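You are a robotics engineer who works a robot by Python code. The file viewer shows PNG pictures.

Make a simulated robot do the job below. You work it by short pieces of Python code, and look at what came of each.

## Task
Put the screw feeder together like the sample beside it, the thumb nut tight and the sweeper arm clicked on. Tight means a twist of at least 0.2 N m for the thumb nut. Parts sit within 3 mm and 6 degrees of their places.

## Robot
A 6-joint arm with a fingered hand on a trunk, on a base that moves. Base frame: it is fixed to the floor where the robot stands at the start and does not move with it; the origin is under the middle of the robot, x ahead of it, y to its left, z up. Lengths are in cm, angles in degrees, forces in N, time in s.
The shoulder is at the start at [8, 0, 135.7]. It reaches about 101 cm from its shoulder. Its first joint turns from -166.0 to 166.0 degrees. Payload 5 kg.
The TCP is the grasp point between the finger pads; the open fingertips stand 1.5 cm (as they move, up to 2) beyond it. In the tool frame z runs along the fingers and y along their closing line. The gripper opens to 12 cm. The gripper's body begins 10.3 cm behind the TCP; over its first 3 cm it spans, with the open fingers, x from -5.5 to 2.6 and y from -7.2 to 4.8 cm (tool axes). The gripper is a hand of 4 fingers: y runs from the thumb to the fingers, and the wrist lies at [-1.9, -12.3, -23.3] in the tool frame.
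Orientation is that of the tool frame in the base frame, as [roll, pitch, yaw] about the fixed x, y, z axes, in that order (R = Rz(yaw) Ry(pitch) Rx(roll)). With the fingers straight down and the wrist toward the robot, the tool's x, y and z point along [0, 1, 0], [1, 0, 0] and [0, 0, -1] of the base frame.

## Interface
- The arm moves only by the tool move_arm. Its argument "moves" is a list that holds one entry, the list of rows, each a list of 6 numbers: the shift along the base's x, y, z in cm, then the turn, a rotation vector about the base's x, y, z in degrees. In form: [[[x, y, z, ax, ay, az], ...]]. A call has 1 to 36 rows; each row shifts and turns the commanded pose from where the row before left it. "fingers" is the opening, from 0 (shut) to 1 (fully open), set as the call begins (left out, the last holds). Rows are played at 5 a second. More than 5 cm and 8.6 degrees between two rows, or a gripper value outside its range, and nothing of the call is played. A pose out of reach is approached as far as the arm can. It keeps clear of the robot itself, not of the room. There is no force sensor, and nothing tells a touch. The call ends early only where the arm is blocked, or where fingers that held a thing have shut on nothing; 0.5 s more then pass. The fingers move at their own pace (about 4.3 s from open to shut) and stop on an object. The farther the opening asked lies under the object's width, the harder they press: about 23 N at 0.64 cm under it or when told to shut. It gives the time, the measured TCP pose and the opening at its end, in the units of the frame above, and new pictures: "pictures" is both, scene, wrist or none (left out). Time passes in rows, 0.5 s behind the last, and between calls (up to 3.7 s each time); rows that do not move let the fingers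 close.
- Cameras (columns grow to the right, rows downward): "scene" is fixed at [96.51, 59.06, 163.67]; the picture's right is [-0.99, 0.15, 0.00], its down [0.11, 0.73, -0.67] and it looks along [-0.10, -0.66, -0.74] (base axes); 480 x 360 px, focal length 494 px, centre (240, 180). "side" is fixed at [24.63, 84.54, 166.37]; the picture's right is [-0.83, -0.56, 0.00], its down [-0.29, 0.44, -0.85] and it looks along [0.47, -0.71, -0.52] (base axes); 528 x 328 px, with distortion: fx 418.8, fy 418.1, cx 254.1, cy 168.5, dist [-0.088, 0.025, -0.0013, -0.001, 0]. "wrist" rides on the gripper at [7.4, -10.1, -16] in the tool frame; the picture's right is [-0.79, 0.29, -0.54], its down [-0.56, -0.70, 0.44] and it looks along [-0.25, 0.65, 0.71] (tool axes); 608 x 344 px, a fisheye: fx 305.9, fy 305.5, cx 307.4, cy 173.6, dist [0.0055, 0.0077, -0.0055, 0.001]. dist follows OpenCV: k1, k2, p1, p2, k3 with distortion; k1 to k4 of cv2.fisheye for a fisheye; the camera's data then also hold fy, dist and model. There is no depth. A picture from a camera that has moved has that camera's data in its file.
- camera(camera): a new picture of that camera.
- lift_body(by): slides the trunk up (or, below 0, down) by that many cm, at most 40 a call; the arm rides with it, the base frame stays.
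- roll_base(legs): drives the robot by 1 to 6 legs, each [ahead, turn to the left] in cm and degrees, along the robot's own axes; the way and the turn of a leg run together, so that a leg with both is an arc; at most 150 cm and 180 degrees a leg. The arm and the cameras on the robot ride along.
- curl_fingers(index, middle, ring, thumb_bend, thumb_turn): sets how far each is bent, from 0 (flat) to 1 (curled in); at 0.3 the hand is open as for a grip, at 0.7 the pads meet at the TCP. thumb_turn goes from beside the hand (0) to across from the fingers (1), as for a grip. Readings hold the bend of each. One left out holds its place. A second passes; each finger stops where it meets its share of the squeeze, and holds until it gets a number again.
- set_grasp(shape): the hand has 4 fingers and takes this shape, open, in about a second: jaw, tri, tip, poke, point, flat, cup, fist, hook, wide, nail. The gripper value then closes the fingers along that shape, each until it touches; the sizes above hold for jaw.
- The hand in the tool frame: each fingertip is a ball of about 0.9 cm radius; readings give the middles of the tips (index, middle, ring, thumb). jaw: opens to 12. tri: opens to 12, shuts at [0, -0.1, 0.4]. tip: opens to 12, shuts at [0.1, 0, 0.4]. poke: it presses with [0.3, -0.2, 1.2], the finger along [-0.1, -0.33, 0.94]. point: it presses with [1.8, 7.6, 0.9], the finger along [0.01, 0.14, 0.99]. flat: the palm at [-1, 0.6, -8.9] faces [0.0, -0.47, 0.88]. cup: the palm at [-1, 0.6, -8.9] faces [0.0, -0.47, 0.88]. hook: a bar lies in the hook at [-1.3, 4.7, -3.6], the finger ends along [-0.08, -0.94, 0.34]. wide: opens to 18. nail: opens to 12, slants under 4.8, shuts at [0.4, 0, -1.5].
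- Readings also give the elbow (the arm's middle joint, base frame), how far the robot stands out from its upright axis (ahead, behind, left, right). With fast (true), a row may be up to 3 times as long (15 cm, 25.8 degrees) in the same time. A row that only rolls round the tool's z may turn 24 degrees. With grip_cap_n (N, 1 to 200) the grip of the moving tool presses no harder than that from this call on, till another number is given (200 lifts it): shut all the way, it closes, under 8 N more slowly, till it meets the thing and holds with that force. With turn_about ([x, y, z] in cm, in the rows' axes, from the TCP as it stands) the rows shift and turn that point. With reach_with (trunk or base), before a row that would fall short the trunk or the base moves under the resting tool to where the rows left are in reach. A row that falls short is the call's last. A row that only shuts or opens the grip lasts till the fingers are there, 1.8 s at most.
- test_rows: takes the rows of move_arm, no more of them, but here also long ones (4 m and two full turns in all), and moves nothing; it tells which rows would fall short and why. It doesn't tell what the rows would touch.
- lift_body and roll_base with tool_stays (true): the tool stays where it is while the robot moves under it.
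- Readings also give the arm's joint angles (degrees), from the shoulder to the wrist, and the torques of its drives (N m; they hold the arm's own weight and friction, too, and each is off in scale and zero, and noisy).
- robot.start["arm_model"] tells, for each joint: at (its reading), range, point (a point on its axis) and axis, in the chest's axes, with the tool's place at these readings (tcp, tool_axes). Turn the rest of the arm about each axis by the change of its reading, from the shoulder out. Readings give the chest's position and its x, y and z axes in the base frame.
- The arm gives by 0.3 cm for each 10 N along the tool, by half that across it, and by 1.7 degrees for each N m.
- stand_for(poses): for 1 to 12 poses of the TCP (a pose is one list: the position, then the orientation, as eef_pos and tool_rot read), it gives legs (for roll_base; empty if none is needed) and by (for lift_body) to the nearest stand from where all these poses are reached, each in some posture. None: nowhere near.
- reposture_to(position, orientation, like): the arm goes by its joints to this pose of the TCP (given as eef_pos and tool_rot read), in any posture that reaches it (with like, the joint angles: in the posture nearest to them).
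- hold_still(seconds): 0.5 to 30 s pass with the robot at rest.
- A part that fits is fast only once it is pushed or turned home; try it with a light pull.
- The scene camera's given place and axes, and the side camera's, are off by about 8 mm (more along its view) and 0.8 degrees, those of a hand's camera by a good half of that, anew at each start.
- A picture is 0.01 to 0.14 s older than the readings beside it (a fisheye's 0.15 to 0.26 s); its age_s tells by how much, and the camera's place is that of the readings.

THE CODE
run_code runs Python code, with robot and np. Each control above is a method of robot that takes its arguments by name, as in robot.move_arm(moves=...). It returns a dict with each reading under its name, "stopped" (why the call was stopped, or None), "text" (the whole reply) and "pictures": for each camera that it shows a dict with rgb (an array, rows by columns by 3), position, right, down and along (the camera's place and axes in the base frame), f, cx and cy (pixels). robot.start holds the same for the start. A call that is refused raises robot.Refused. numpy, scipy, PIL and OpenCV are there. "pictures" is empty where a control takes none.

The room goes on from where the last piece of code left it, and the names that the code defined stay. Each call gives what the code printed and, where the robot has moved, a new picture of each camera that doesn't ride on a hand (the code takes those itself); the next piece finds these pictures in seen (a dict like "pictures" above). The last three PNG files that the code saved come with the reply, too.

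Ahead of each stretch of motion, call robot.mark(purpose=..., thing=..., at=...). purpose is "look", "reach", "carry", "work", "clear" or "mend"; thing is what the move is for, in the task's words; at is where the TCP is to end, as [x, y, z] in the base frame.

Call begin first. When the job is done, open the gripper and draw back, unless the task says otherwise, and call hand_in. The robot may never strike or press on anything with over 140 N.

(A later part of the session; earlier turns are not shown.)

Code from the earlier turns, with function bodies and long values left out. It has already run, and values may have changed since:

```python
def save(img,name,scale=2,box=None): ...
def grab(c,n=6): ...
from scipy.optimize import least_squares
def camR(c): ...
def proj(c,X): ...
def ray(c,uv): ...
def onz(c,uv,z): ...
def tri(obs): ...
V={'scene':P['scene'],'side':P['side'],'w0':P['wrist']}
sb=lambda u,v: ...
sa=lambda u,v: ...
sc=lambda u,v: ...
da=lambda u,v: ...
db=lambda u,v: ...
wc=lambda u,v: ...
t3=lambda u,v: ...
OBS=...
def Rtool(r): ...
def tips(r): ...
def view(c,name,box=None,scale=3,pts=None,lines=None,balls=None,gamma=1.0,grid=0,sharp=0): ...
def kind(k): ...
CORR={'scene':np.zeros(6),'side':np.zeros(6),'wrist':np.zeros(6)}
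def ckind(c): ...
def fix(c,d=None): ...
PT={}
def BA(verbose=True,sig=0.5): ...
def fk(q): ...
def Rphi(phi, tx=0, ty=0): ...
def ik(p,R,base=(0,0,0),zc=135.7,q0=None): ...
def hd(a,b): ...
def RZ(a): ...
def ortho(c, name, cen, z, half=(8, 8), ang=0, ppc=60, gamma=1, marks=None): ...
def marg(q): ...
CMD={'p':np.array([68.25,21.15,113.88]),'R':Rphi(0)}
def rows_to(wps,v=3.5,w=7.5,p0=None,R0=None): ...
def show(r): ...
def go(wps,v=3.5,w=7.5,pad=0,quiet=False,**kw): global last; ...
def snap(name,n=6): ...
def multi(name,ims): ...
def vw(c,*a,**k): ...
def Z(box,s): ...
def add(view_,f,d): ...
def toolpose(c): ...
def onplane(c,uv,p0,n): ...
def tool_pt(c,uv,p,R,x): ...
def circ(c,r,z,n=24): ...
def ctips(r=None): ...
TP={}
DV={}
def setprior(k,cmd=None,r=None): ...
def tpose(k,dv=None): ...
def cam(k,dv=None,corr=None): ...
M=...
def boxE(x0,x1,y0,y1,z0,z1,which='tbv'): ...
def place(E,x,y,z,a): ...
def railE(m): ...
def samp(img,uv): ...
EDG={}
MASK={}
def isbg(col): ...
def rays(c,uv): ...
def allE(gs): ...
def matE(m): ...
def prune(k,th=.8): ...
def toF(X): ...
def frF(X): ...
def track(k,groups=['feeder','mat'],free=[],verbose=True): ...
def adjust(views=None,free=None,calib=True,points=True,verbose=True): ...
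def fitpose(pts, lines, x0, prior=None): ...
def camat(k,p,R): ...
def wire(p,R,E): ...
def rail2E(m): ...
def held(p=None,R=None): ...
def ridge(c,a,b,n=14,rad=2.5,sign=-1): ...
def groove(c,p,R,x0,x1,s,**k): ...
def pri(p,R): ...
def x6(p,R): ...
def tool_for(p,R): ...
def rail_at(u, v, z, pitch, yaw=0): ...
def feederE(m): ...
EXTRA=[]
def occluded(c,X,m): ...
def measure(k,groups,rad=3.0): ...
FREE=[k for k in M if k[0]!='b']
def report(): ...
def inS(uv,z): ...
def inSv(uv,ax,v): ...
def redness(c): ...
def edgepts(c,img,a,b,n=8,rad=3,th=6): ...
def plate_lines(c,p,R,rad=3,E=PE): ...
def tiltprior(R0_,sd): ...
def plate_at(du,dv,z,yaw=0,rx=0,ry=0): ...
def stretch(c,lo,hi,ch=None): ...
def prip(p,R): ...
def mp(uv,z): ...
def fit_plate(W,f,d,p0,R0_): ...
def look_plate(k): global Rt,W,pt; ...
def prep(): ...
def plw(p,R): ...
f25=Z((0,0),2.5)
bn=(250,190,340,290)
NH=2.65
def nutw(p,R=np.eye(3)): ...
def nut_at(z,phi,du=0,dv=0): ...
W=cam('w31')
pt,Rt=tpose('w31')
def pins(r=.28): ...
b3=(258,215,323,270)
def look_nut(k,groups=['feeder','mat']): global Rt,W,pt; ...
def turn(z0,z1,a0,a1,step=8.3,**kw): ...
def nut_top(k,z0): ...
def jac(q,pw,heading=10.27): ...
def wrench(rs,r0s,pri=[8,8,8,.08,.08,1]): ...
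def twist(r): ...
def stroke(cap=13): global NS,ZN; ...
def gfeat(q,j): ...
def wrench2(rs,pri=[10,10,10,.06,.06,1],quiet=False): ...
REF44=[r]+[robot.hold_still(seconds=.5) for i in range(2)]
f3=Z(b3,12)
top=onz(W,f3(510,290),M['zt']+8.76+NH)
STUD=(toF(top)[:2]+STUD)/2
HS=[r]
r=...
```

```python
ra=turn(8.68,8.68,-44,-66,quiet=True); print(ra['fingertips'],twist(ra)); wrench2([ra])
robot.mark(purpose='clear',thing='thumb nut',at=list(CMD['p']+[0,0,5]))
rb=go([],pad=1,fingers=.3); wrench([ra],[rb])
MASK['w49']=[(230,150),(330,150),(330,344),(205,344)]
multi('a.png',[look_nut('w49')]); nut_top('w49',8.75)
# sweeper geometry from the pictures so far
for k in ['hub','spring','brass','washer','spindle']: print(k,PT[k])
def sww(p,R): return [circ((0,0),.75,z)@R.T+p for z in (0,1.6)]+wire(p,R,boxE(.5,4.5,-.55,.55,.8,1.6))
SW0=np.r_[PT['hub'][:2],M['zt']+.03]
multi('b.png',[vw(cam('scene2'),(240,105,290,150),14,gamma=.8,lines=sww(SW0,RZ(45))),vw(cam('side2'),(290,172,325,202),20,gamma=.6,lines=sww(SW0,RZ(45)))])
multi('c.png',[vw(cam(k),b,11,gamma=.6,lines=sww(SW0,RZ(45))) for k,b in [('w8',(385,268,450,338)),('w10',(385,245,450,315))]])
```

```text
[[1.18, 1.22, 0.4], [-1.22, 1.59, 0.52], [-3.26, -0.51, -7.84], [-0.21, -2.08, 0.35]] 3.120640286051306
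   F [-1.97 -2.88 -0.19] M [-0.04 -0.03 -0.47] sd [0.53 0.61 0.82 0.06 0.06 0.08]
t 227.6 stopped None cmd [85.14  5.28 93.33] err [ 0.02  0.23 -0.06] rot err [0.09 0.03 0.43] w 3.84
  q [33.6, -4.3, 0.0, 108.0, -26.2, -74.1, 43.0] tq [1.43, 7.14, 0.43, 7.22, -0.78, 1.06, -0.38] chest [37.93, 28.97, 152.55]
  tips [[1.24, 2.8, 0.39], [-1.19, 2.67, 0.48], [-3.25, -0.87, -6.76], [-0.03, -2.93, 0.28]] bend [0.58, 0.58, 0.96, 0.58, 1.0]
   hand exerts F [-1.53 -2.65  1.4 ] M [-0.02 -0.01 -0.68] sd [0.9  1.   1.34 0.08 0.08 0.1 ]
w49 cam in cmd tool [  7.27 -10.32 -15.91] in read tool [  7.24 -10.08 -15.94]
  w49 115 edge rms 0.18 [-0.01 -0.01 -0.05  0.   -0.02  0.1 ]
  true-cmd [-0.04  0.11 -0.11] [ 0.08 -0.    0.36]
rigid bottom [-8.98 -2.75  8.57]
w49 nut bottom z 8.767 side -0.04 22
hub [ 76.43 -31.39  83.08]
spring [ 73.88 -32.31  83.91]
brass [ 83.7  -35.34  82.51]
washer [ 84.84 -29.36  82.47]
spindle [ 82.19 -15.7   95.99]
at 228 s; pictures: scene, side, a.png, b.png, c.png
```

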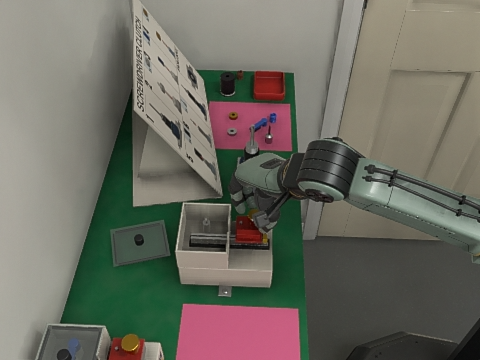

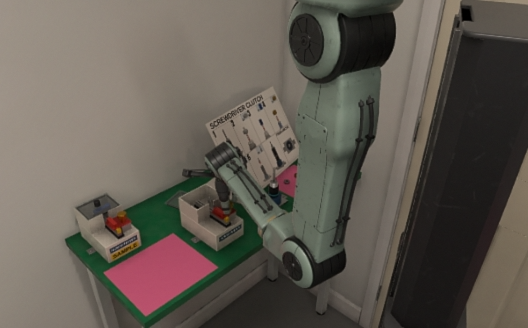

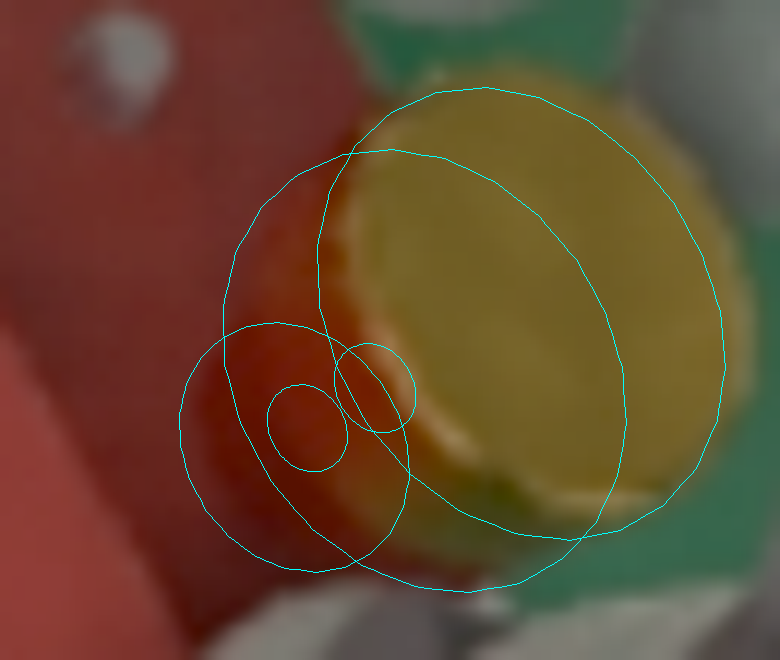

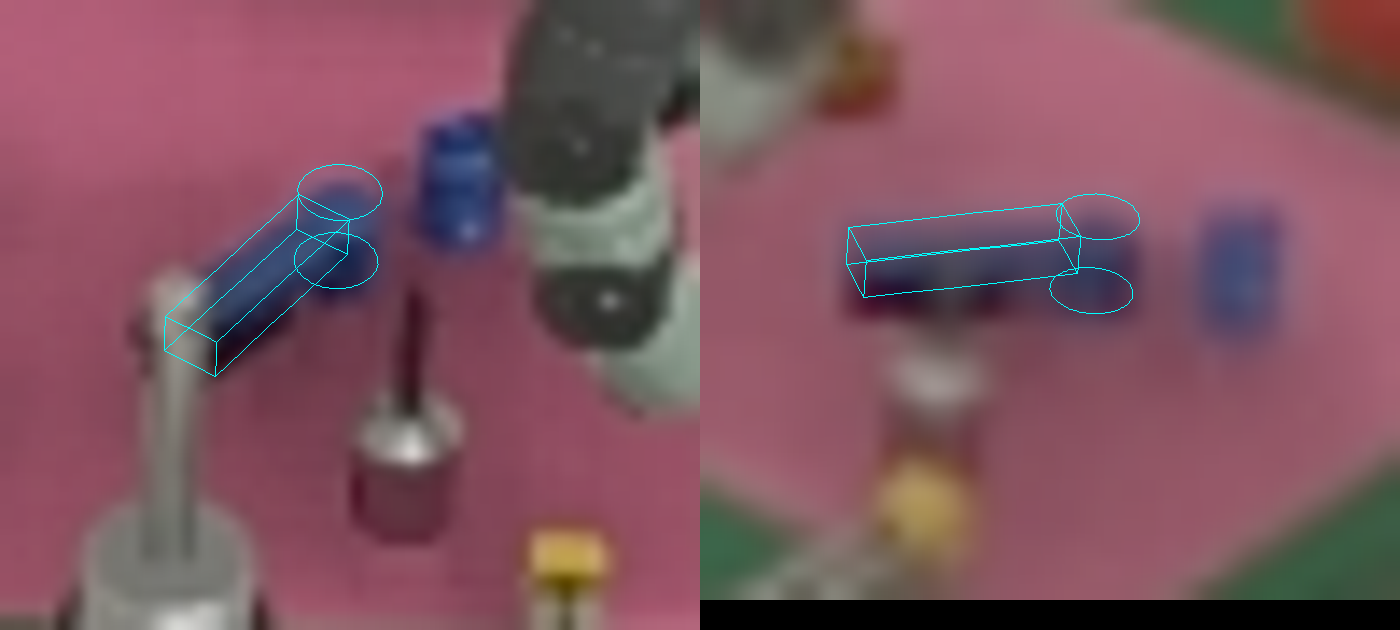

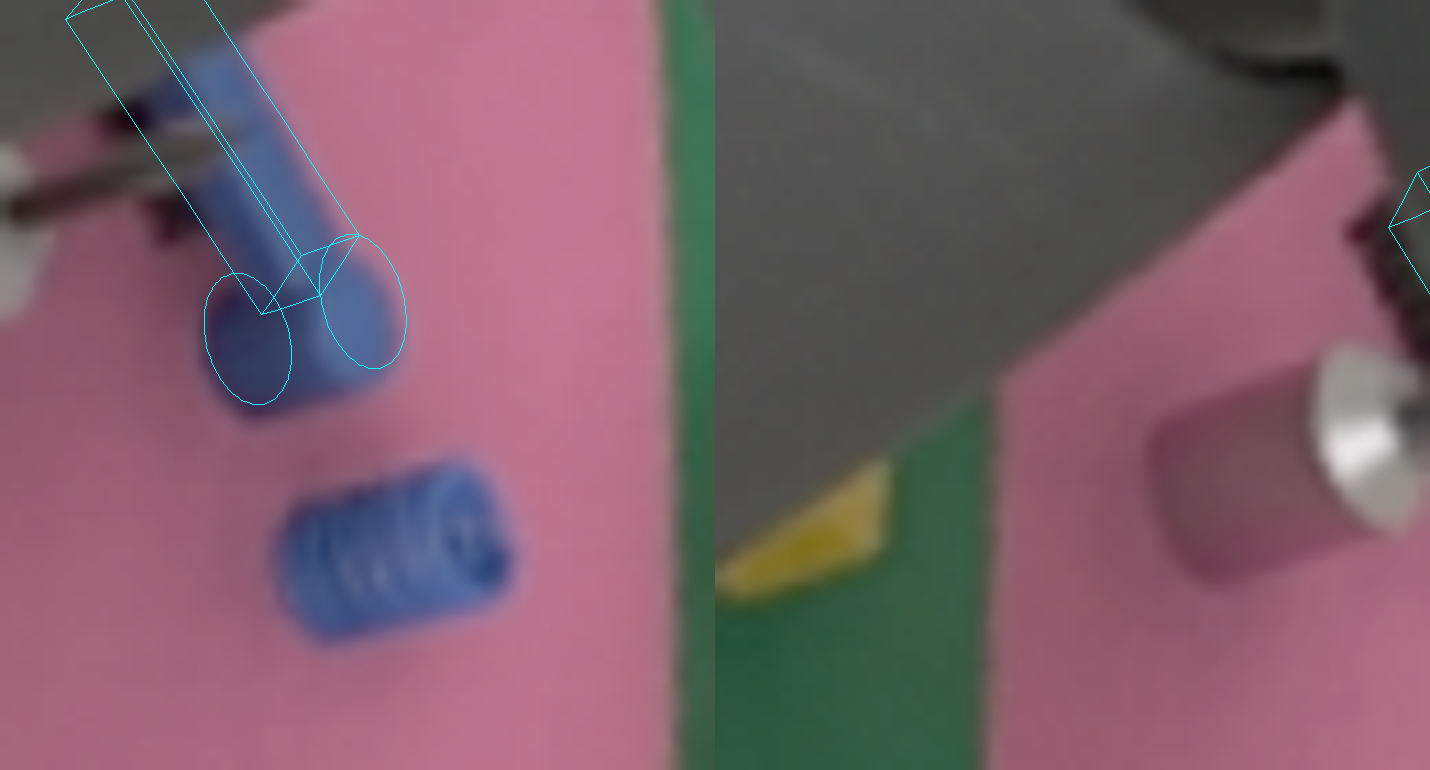

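```python
oil,e=tri([(cam('scene'),np.array(sa(797,650))),(cam('w8'),np.array(Z((385,268),11)(250,128)))]); print('oil spout',oil,e)
CMD['p']=pt.copy(); CMD['R']=Rt.copy()
G=np.array([77.25,-30.3,83.75]); RG_=Rphi(-45,-2.4)
print(ik(G,RG_,(37.93,28.97,10.27),152.55,q0=[75,40,0,30,20,-40,-40])[:2])
robot.mark(purpose='reach',thing='sweeper arm',at=list(G))
wps=[(CMD['p']+[0,0,2.5],None,1.3),([82,1,99],Rphi(-60,-2.4)),([75,-12,100],Rphi(-50,-2.4)),([75,-24,98],RG_),(G+[-.3,.3,10.5],RG_),(G+[0,0,6],RG_,1.8)]
print(robot.test_rows(moves=[rows_to(wps+[(G,RG_)])[0]])['text'])
r=go(wps,pad=2,fingers=.25)
snap('w50',8); setprior('w50'); W=cam('w50'); V['scene50']=grab('scene',2)
SW0=np.array([76.45,-31.1,M['zt']+.03])
view(W,'a.png',scale=2.5,gamma=.7,pts=[PT[k] for k in ['spring','brass','washer','spindle','m2_fl','ctab','cpl2']]+[oil])
bs=(235,215,315,300)
multi('b.png',[vw(W,bs,10,gamma=.7),vw(W,bs,10,gamma=.7,lines=sww(SW0,RZ(45)))])
```

```text
oil spout [ 76.34 -25.42  87.02] [ 0.02 -0.42 -0.18 -0.01]
(array([ 78.82,  32.97,   0.  ,  39.39,  24.36, -37.92, -38.27]), np.float64(3.431965954678453e-14))
every row is in reach
fingertips at the last pose, as now bent (base frame): [[80.2, -31.4, 83.5], [78.4, -33.0, 83.4], [74.2, -31.8, 90.5], [75.2, -28.3, 83.4]]
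t 232.0 stopped None cmd [ 77.25 -30.3   89.75] err [0.22 0.14 0.09] rot err [0.35 0.07 0.  ] w 3.02
  q [78.7, 29.2, 0.0, 56.4, 19.0, -50.6, -30.9] tq [1.61, 18.96, 0.87, 7.31, 0.66, 1.27, -0.21] chest [38.01, 29.01, 152.61]
  tips [[1.1, 2.34, 0.5], [-1.16, 2.36, 0.43], [-3.28, -0.67, -6.51], [-0.06, -2.53, 0.45]] bend [0.6, 0.6, 0.95, 0.61, 1.0]
w50 cam in cmd tool [  7.54  -9.87 -16.05] in read tool [  7.34 -10.01 -15.88]
at 232 s; pictures: scene, side, a.png, b.png
```

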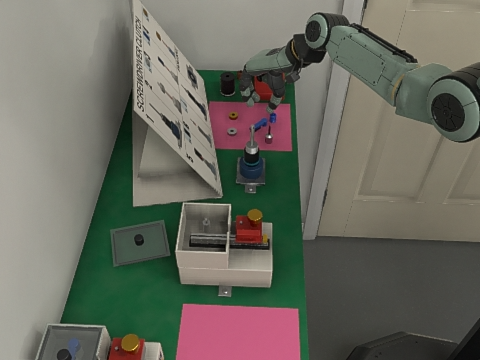

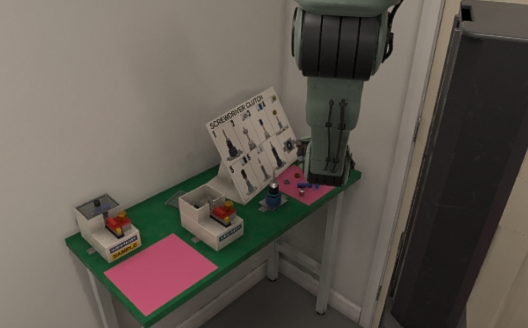

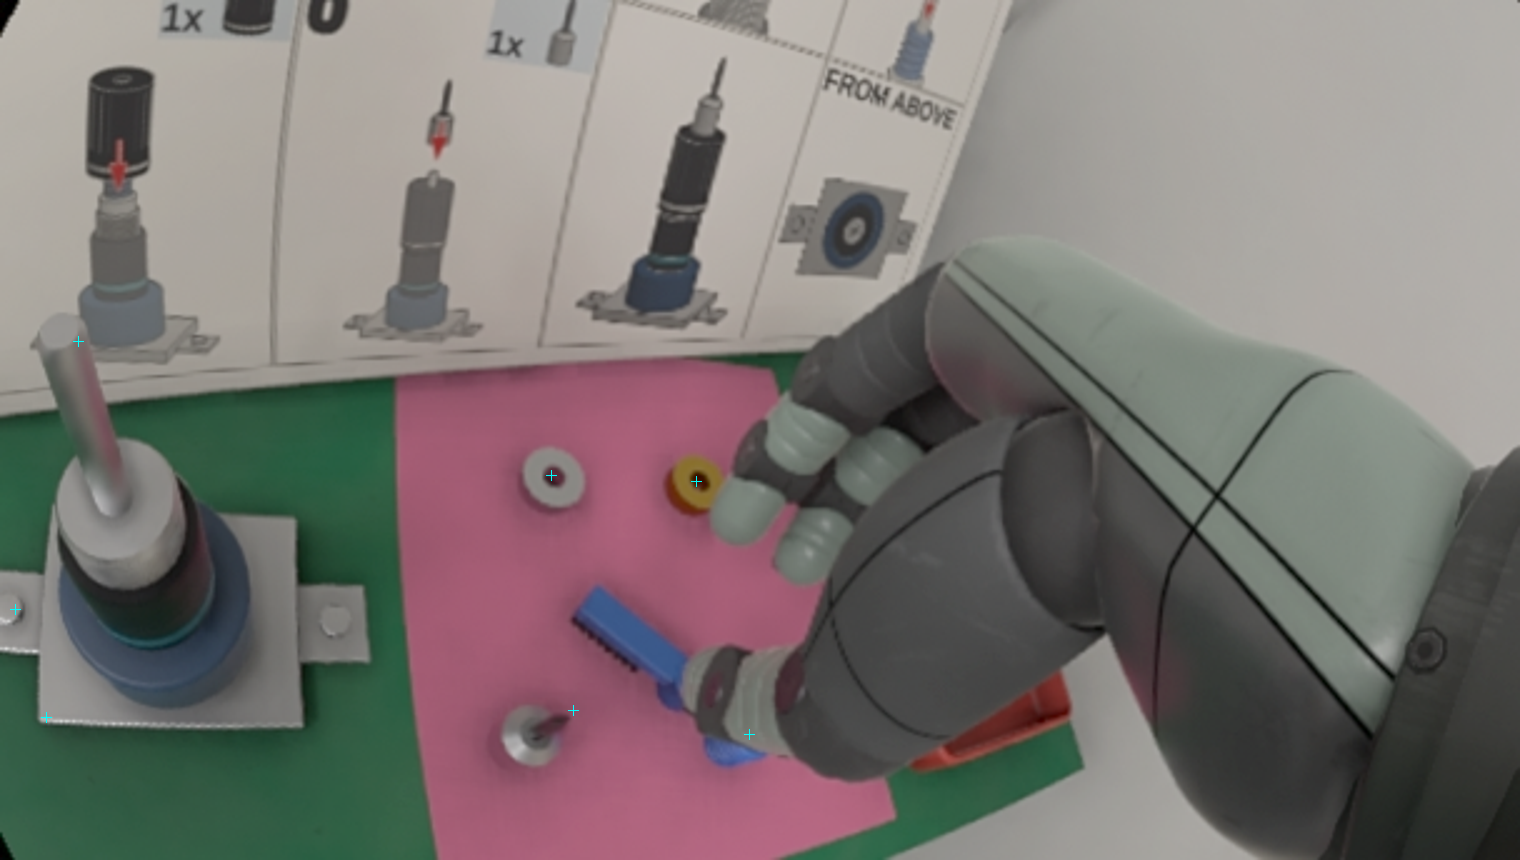

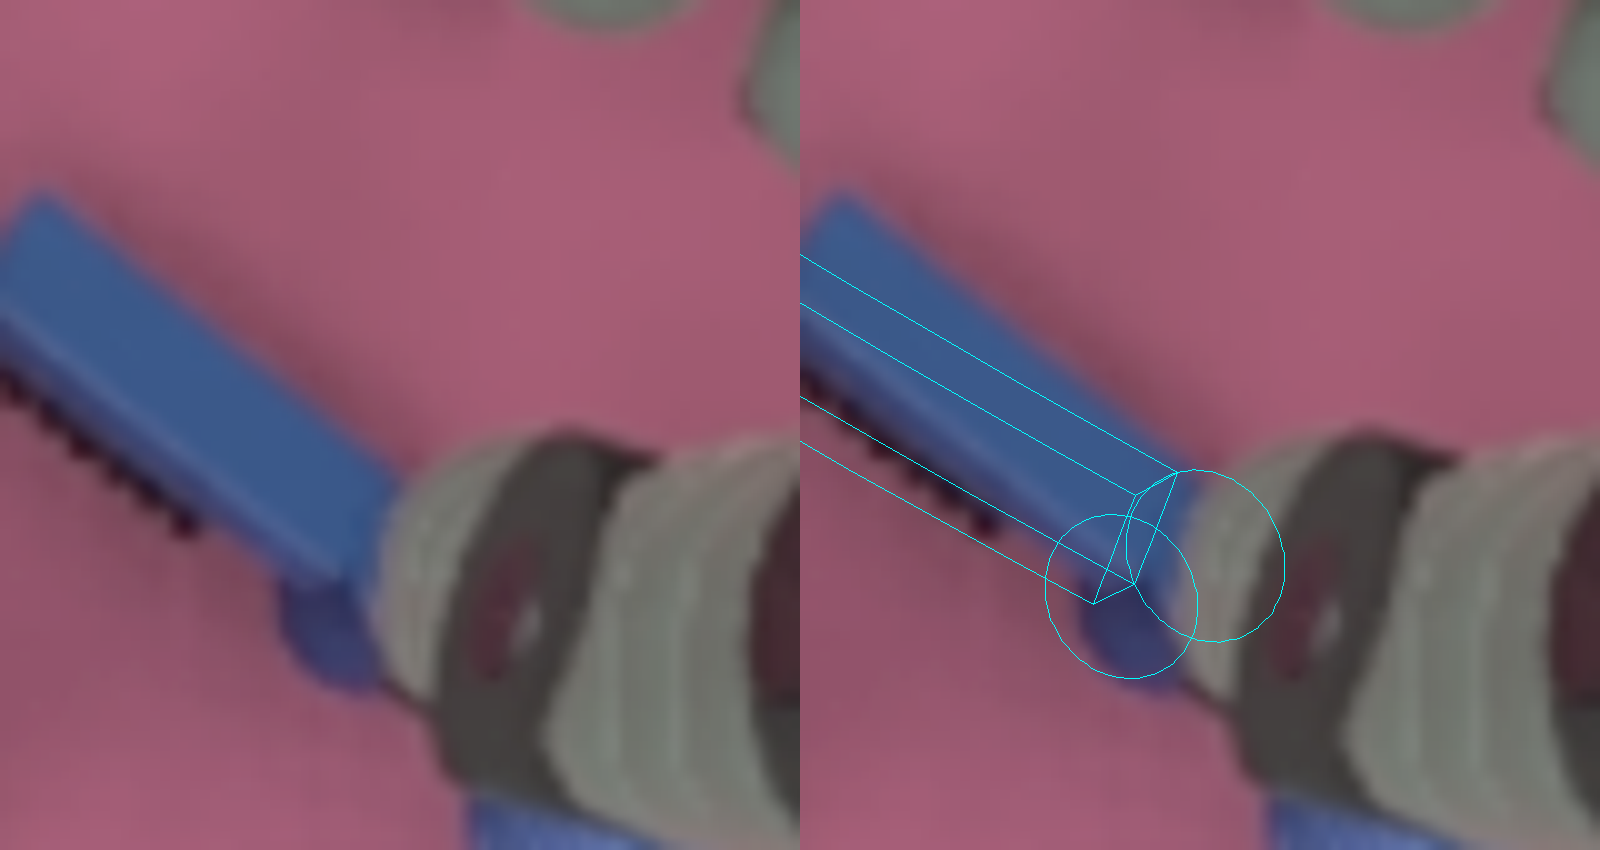

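```python
add('w50',f25,{'washer':(555,477),'brass':(700,481),'ctab':(7,607),'cpl2':(38,721),'spindle':(63,333),'bit':(570,716)})
add('scene',sa,{'bit':(797,650)}); add('w8',Z((385,268),11),{'bit':(250,128),'hub':(355,322),'spring':(472,533)}); del OBS['hub']['w4']
for k in list(TP):
    if k in ['w32','w33','w35','w36','w38','w39','w40','w41','w42','w43','w44','w49','w16']:
        TP.pop(k); EDG.pop(k,None)
        for o in OBS.values(): o.pop(k,None)
adjust(free=FREE,verbose=False); print(DV['w50'],CORR['wrist'],M['zt'],M['fx'],M['fy'],M['fa'])
for k in ['hub','bit','spring']: print(k,PT[k])
W=cam('w50'); pt,Rt=tpose('w50'); print(pt-CMD['p'])
f=Z(bs,10); zt=M['zt']+.03
for H in [1.5,1.6]:
    a,b,c,d=[onz(W,f(*uv),zt+H) for uv in [(42,183),(385,462),(0,310),(335,582)]]; print(H,a,hd(b,a),hd(d,c),(c-a)@RZ(hd(b,a)))
Q=np.array([onz(W,f(*uv),zt) for uv in [(277,600),(285,640),(312,675),(350,691),(378,688)]])
s=least_squares(lambda x:np.linalg.norm(Q[:,:2]-x,axis=1)-.72,[76.4,-31.2]); print(s.x,s.fun)
bs=(222,225,292,295)
SW0=np.r_[s.x,zt]; SWA=(hd(b,a)+hd(d,c))/2; print((a-SW0)@RZ(SWA),(PT['bit']-SW0)@RZ(SWA))
multi('b.png',[vw(W,bs,11,gamma=.7),vw(W,bs,11,gamma=.7,lines=sww(SW0,RZ(SWA)))])
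multi('c.png',[vw(cam(k),b,s_,gamma=.6,lines=sww(SW0,RZ(SWA))) for k,b,s_ in [('w8',(385,268,435,318),10),('scene50',(245,110,278,140),16),('w23',(312,78,358,105),12)]])
```

```text
[ 0.03 -0.08 -0.16 -0.05  0.01  0.02] [ 0.47 -0.28 -0.14 -0.02  0.    0.82] 82.06984936570774 94.41568635628828 6.548736039593763 -10.683700521105688
hub [ 76.32 -31.57  83.31]
bit [ 76.25 -25.26  87.11]
spring [ 73.84 -32.24  84.04]
[ 0.17 -0.04 -0.14]
1.5 [ 80.32 -29.16  83.6 ] 35.05752699311151 34.529845703656896 [-0.34  1.16  0.  ]
1.6 [ 80.29 -29.11  83.7 ] 35.05752699311158 34.52984570365701 [-0.34  1.15  0.  ]
[ 76.26 -31.31] [-0.   -0.    0.    0.   -0.01]
[ 4.57 -0.5   1.6 ] [3.45 4.97 5.01]
at 232 s; pictures: b.png, c.png
```

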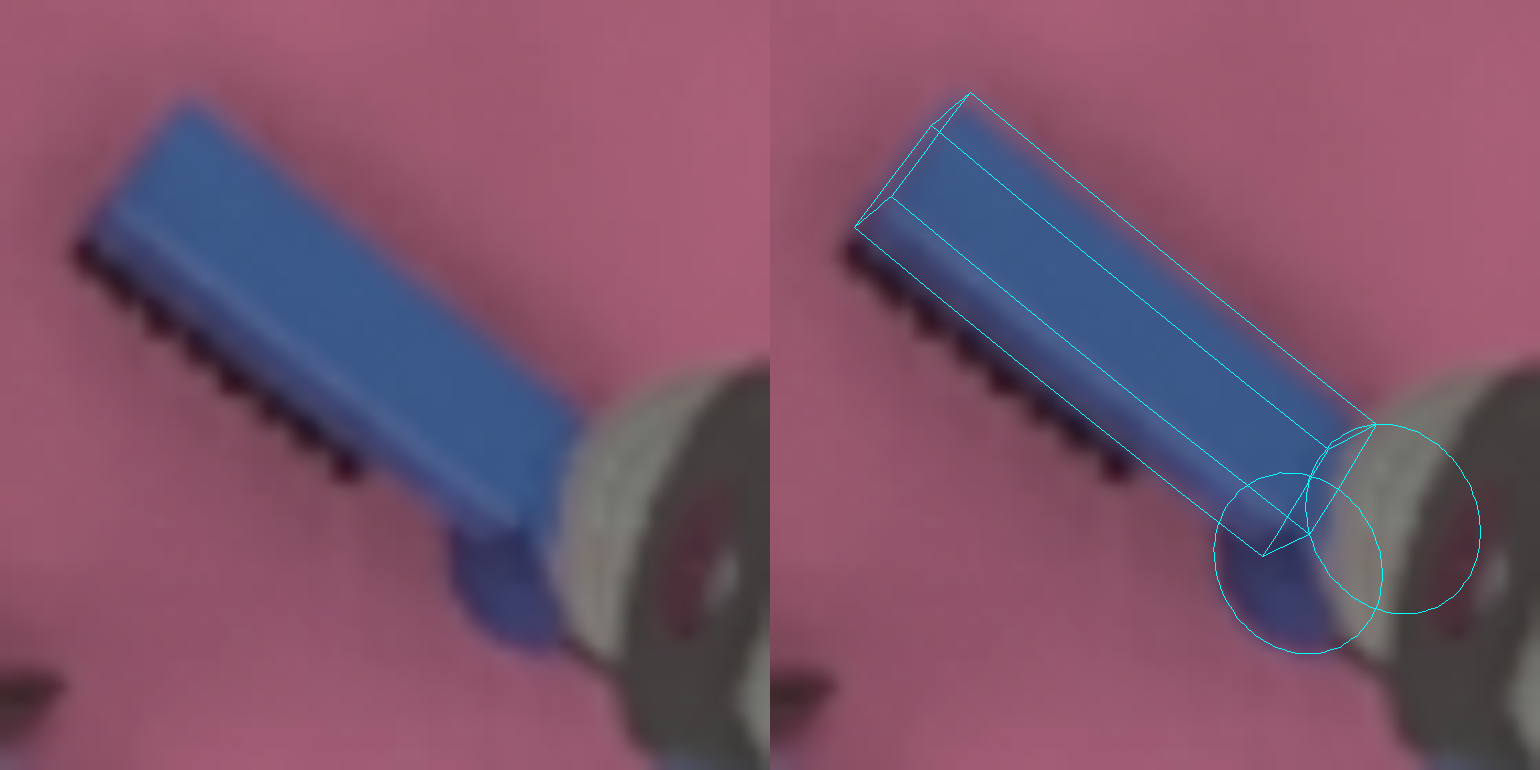

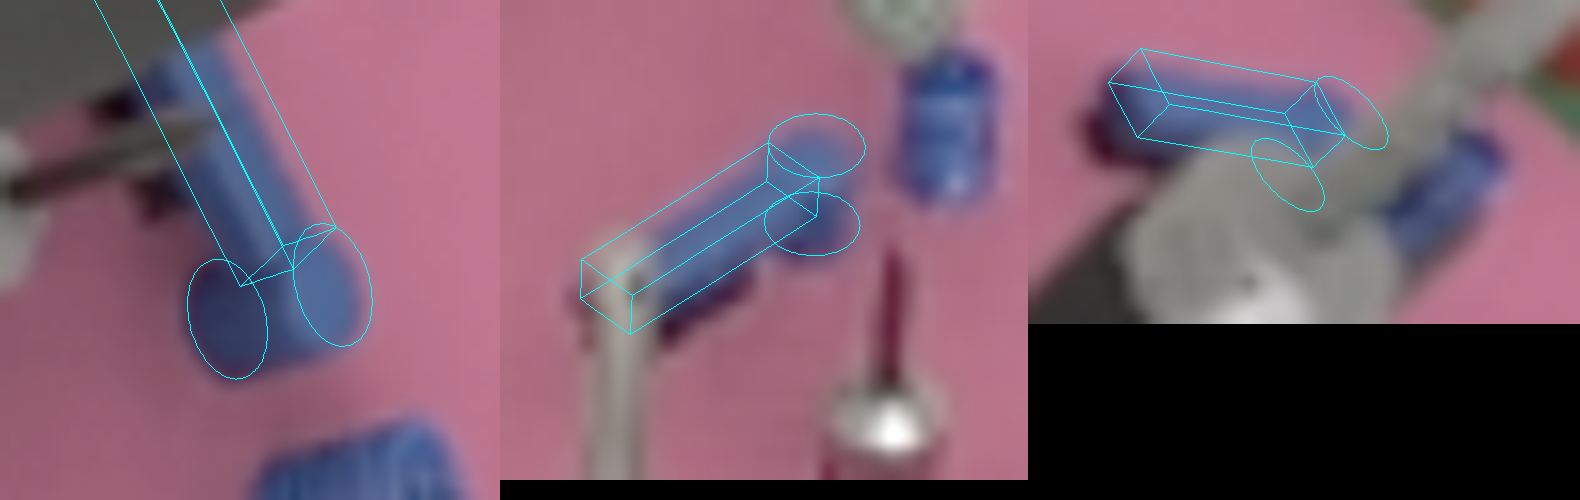

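```python
SH=1.42
def sww(p,R): return [circ((0,0),.72,z)@R.T+p for z in (0,SH)]+wire(p,R,boxE(.45,4.6,-.58,.58,.7,SH))
CMD['p']=pt.copy(); CMD['R']=Rt.copy()
SWA=34.8; RG_=Rphi(SWA-90,-2.4); G=SW0+RZ(SWA)@[1.13,0,1.6]; print(G)
r=go([(G+[0,0,4.6],RG_,1.5),(G+[0,0,1],None,1.2),(G,None,.5)],pad=2,fingers=.2)
snap('w51',6); setprior('w51'); W51=cam('w51')
multi('a.png',[vw(W51,(0,0,608,344),2.5,gamma=.7,lines=sww(SW0,RZ(SWA)),pts=[PT[k] for k in ['spring','brass','washer','spindle','bit','ctab','cpl2']])])
```

```text
[ 77.18 -30.67  83.7 ]
t 233.9 stopped None cmd [ 77.18 -30.67  83.7 ] err [-0.    0.32  0.24] rot err [-0.06  0.08 -0.  ] w 2.35
  q [76.8, 30.6, 0.0, 43.8, 12.0, -36.1, -18.6] tq [1.87, 19.94, 0.51, 7.18, 0.5, 1.34, -0.29] chest [38.07, 29.06, 152.58]
  tips [[1.07, 2.08, 0.58], [-1.19, 2.11, 0.46], [-3.28, -0.67, -6.51], [-0.01, -2.21, 0.27]] bend [0.61, 0.62, 0.95, 0.62, 1.0]
w51 cam in cmd tool [  7.43 -10.18 -16.11] in read tool [  7.22  -9.93 -15.87]
at 234 s; pictures: scene, side, a.png
```

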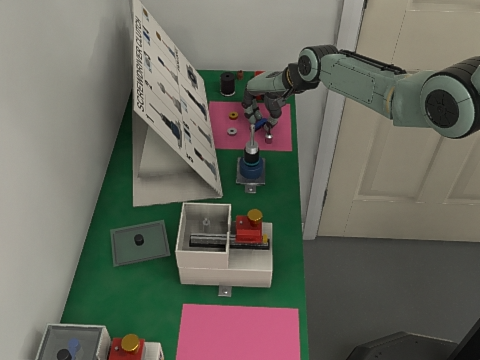

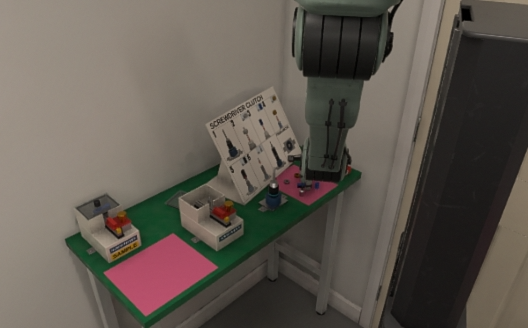

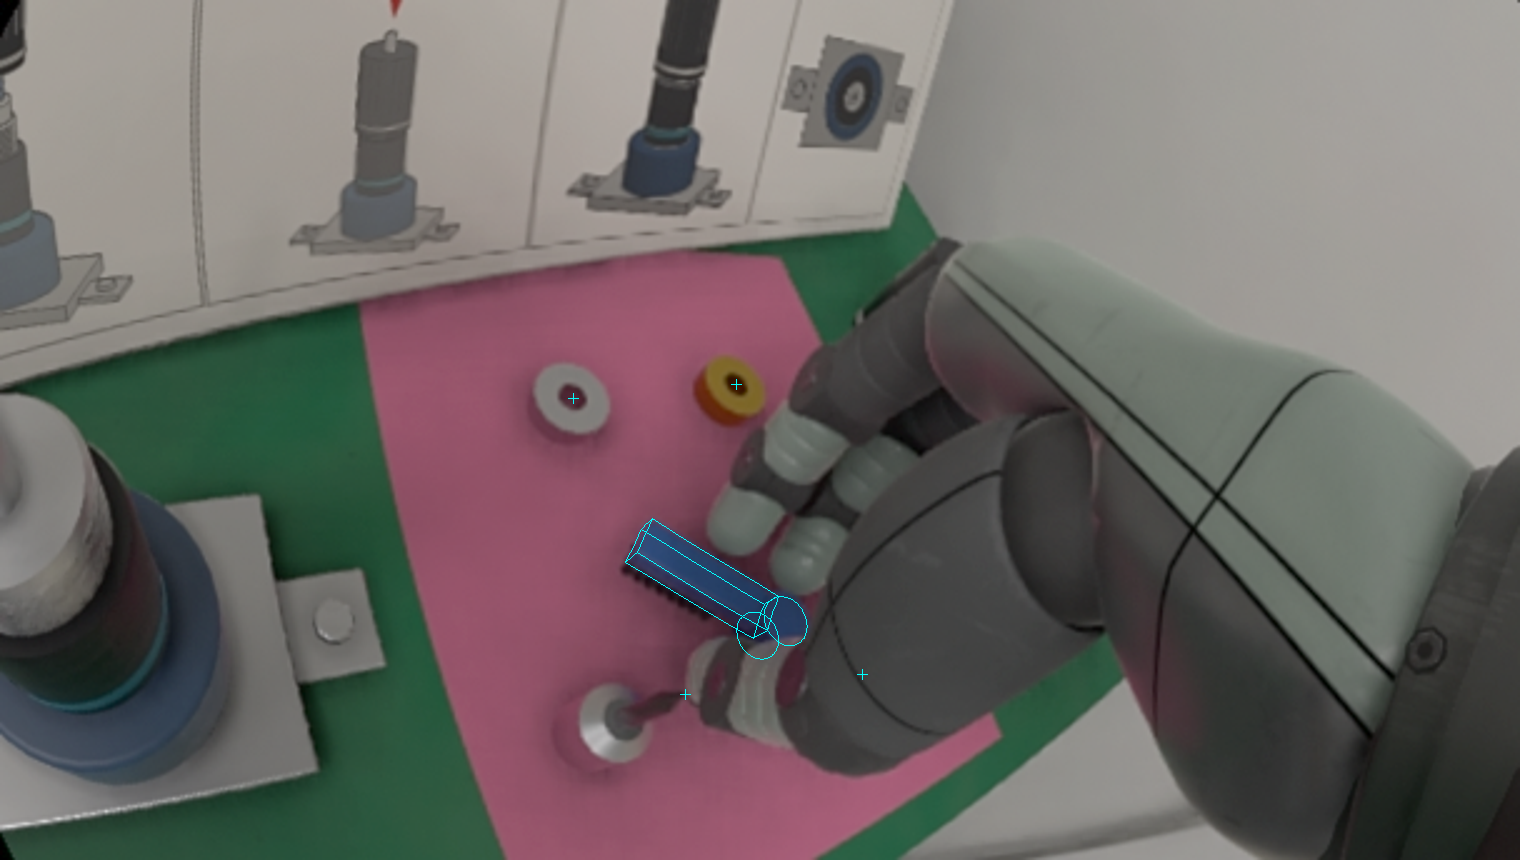

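```python
pt,Rt=tpose('w51'); print(pt-CMD['p']); CMD['p']=pt.copy(); CMD['R']=Rt.copy()
r=go([(G+[0,0,-.06],RG_)],quiet=True)
r=go([],pad=2,fingers=0,grip_cap_n=18)
snap('w52',6); setprior('w52')
robot.mark(purpose='carry',thing='sweeper arm',at=list(frF([0,-1.8,10])))
r=go([(CMD['p']+[0,0,1],None,.5),(CMD['p']+[0,0,6.5],None,1.9)],pad=2)
snap('w53',6); setprior('w53'); V['scene53']=grab('scene',2)
bs=(240,195,340,275)
multi('a.png',[vw(cam(k),bs,8,gamma=.7) for k in ['w51','w52']])
multi('b.png',[vw(cam('w53'),bs,8,gamma=.7),vw(cam('scene53'),(235,80,290,150),9,gamma=.8)])
```

```text
[-0.02  0.11  0.11]
t 236.2 stopped None cmd [ 77.18 -30.67  83.64] err [-0.07  0.08  0.11] rot err [-0.06  0.08 -0.  ] w 0.74
  q [76.9, 31.1, 0.0, 42.5, 12.3, -35.4, -18.9] tq [1.03, 19.76, -0.02, 7.44, 0.37, 1.33, -0.18] chest [38.07, 29.05, 152.58]
  tips [[1.08, 0.95, 0.52], [-1.07, 1.23, 0.48], [-3.25, -0.66, -7.29], [-0.05, -1.51, 0.28]] bend [0.68, 0.68, 1.0, 0.66, 1.0]
w52 cam in cmd tool [  7.29 -10.1  -16.07] in read tool [  7.28 -10.   -15.97]
t 237.8 stopped None cmd [ 77.18 -30.67  90.14] err [-0.07  0.03  0.16] rot err [-0.11  0.16 -0.  ] w 0.74
  q [76.9, 27.1, 0.0, 60.6, 9.3, -49.2, -15.0] tq [0.95, 19.3, 0.5, 7.46, 0.5, 1.33, -0.22] chest [38.08, 29.04, 152.58]
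  tips [[1.08, 0.95, 0.52], [-1.23, 1.3, 0.43], [-3.28, -0.53, -7.77], [-0.05, -1.51, 0.28]] bend [0.68, 0.68, 1.0, 0.66, 1.0]
w53 cam in cmd tool [  7.4   -9.99 -15.89] in read tool [  7.39  -9.93 -15.76]
at 238 s; pictures: scene, side, a.png, b.png
```

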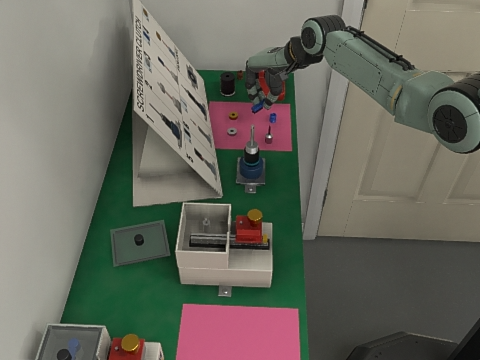

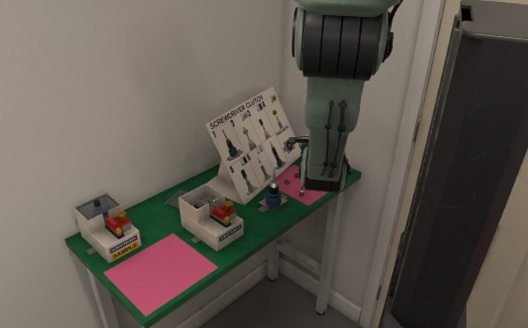

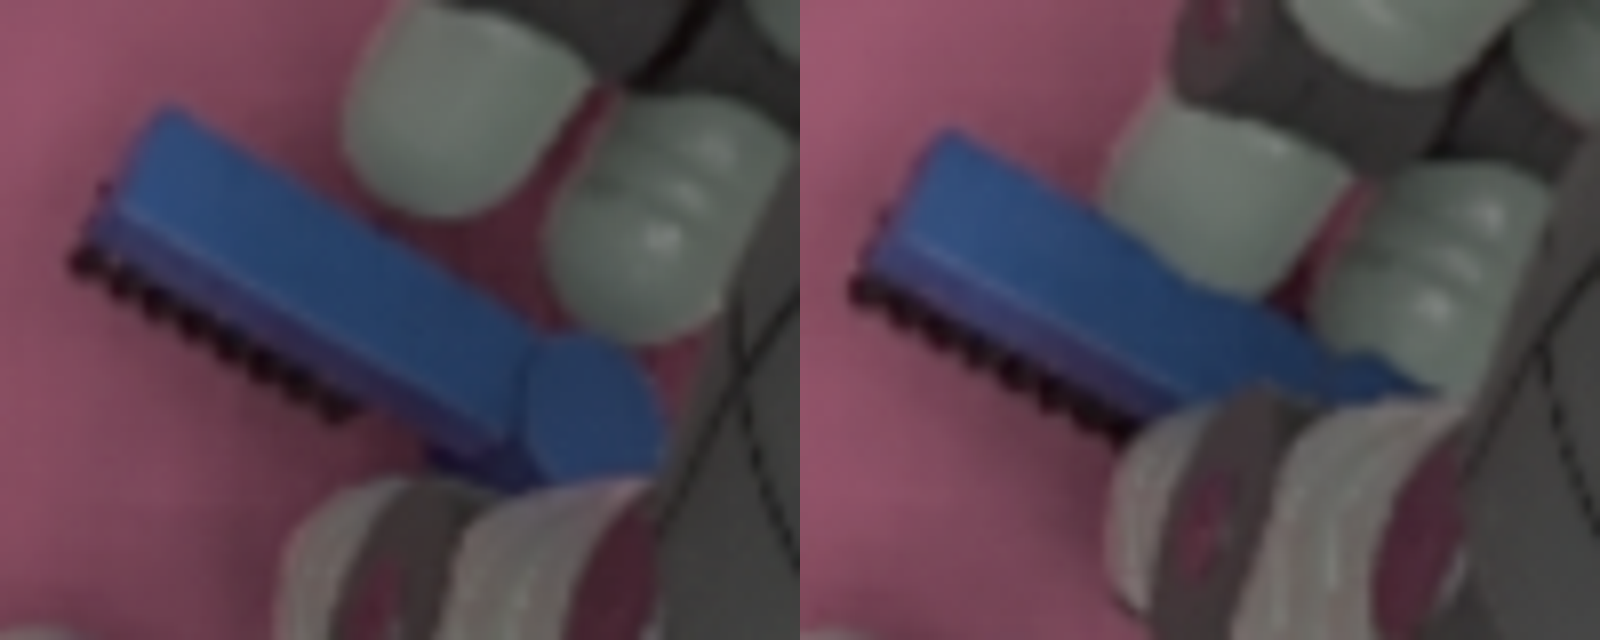

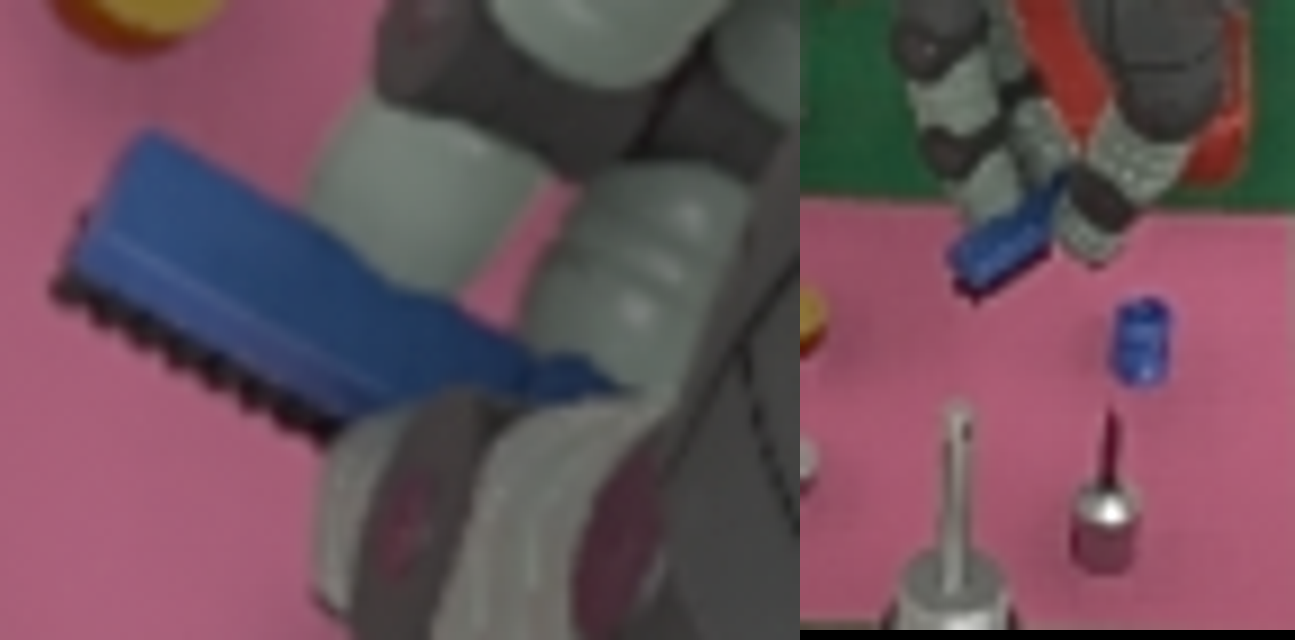

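```python
f=Z(bs,8); W51=cam('w51'); SH=1.4
A_,B_,C_,D_=[onz(W51,f(*uv),zt+SH) for uv in [(168,98),(110,207),(495,447),(535,343)]]
hubc=onz(W51,f(597,413),zt+SH+.06); h=(hd(D_,A_)+hd(C_,B_))/2
mid=(A_+B_+C_+D_)/4; print('hub off the arm line',((hubc-mid)@RZ(h))[1],h)
p51=np.r_[(hubc-.5*((hubc-mid)@RZ(h))[1]*RZ(h)[:,1])[:2],zt]; R51=RZ(h); print(p51)
SP={k:(q-p51)@R51 for k,q in dict(A=A_,B=B_,C=C_,D=D_,E=onz(W51,f(80,263),zt+.1)).items()}; print(SP)
def fit_sw(W,d,p0,R0_,pri):
    return fitpose([(W,SP[k],f(*d[k]),.5) for k in 'ABE' if k in d],[(W,SP[a],SP[k],f(*d[k]),.4) for a,k in ['BC','AD'] if k in d],x6(p0,R0_),pri)
# the hand sank 0.17 between w51 and w52
p52=tpose('w51')[0]+(V['w52']['cmd'][0]-pt); Wc=camat('w52',p52,RG_)
print('washer check',proj(Wc,PT['washer']),proj(W51,PT['washer']))
ps_,Rs_=fit_sw(Wc,dict(A=(148,122),B=(97,232),C=(405,405),D=(525,352),E=(60,292)),p51,R51,lambda p,R:tiltprior(R51,.7)(R)+[(p[2]-zt)/.02])
Wc=camat('w53',p52,RG_); g0=ps_+Rs_@[1.1,0,1.1]; R00=Rs_
ps_,Rs_=fit_sw(Wc,dict(A=(147,123),B=(93,229),C=(400,402),D=(525,352),E=(60,290)),ps_,Rs_,lambda p,R:tiltprior(R00,1)(R)+list((p+R@[1.1,0,1.1]-g0)/.04))
HELD=(RG_.T@(ps_-p52),RG_.T@Rs_); print(HELD[0])
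POST=np.array([0.04,-2.91])
def sw_at(z,du=0,dv=0,yaw=0): return tool_for(frF([POST[0]+du,POST[1]+dv,z]),RZ(M['fa']+90+yaw))
p,R=sw_at(10.4)
r=go([([75.5,-27.5,96],None),([74.5,-20,100],RZ(8)@CMD['R']),([78,-7,100.5],RZ(-18)@R),([88,2.5,99.5],R),(p+[0,0,3.5],R),(p,R,1.2)],pad=2)
EXTRA.append((-10.5,-7.4,-4.4,-1.3,8,11.6))
MASK['w54']=[(243,228),(258,205),(330,235),(290,270)]
snap('w54',8); W=track('w54'); V['scene54']=grab('scene',2); V['side54']=grab('side',2)
pt,Rt=tpose('w54'); print(toF(held(pt,Rt)[0]))
def postw(): return [frF(circ(POST,r_,z)) for r_,z in [(.25,9.35),(.62,8.44),(.62,6)]]
L=sww(*held(pt,Rt))+postw()
multi('a.png',[vw(W,(230,195,330,290),8,gamma=.6),vw(W,(230,195,330,290),8,gamma=.6,lines=L)])
multi('b.png',[vw(cam('scene54'),(175,185,240,250),11,gamma=.7,lines=L),vw(cam('side54'),(180,165,235,215),14,gamma=.6,lines=L)])
view(W,'c.png',scale=2,lines=allE(['feeder','mat']))
```

```text
hub off the arm line -0.24524533838516038 33.07798520664484
[ 76.29 -31.28  82.1 ]
{'A': array([ 4.58, -0.47,  1.4 ]), 'B': array([4.6 , 0.72, 1.4 ]), 'C': array([0.77, 0.68, 1.4 ]), 'D': array([ 0.75, -0.43,  1.4 ]), 'E': array([4.34, 0.55, 0.1 ])}
washer check [[229.08 158.7 ]] [[229.31 159.26]]
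pose [ 76.28 -31.18  82.1    0.56  -0.12  35.93] sd [0.03 0.04 0.02 0.65 0.65 0.65] 
 res [-0.1 -0.7 -0.6  0.7  1.  -0.6 -1.4  1.   0.8 -0.2 -0. ]
pose [ 76.27 -31.16  82.09   1.36   0.08  35.63] sd [0.04 0.03 0.04 0.86 0.85 0.7 ] 
 res [-0.2 -1.2  0.1  0.8  0.7 -0.2 -1.3  0.8  0.8  0.2  0.2  0.2 -0.2]
[-1.03 -0.18  1.54]
t 242.0 stopped None cmd [94.2   4.67 94.02] err [-0.09  0.02  0.04] rot err [ 0.17 -0.17 -0.09] w 0.71
  q [46.4, 6.7, 0.0, 96.2, 17.5, -65.9, -26.2] tq [1.56, 11.35, 0.81, 7.9, 0.71, 1.26, -0.22] chest [37.96, 28.81, 152.62]
  tips [[1.08, 0.95, 0.52], [-1.23, 1.3, 0.43], [-3.28, -0.53, -7.77], [-0.05, -1.51, 0.28]] bend [0.68, 0.68, 1.0, 0.66, 1.0]
w54 cam in cmd tool [  7.34 -10.15 -15.78] in read tool [  7.38 -10.04 -15.73]
  w54 153 edge rms 0.16 [ 0.06 -0.09 -0.06  0.39  0.02 -0.05]
  true-cmd [ 0.02 -0.08 -0.13] [ 0.51 -0.06 -0.1 ]
[ 0.07 -2.98 10.26]
at 242 s; pictures: scene, side, a.png, b.png, c.png
```

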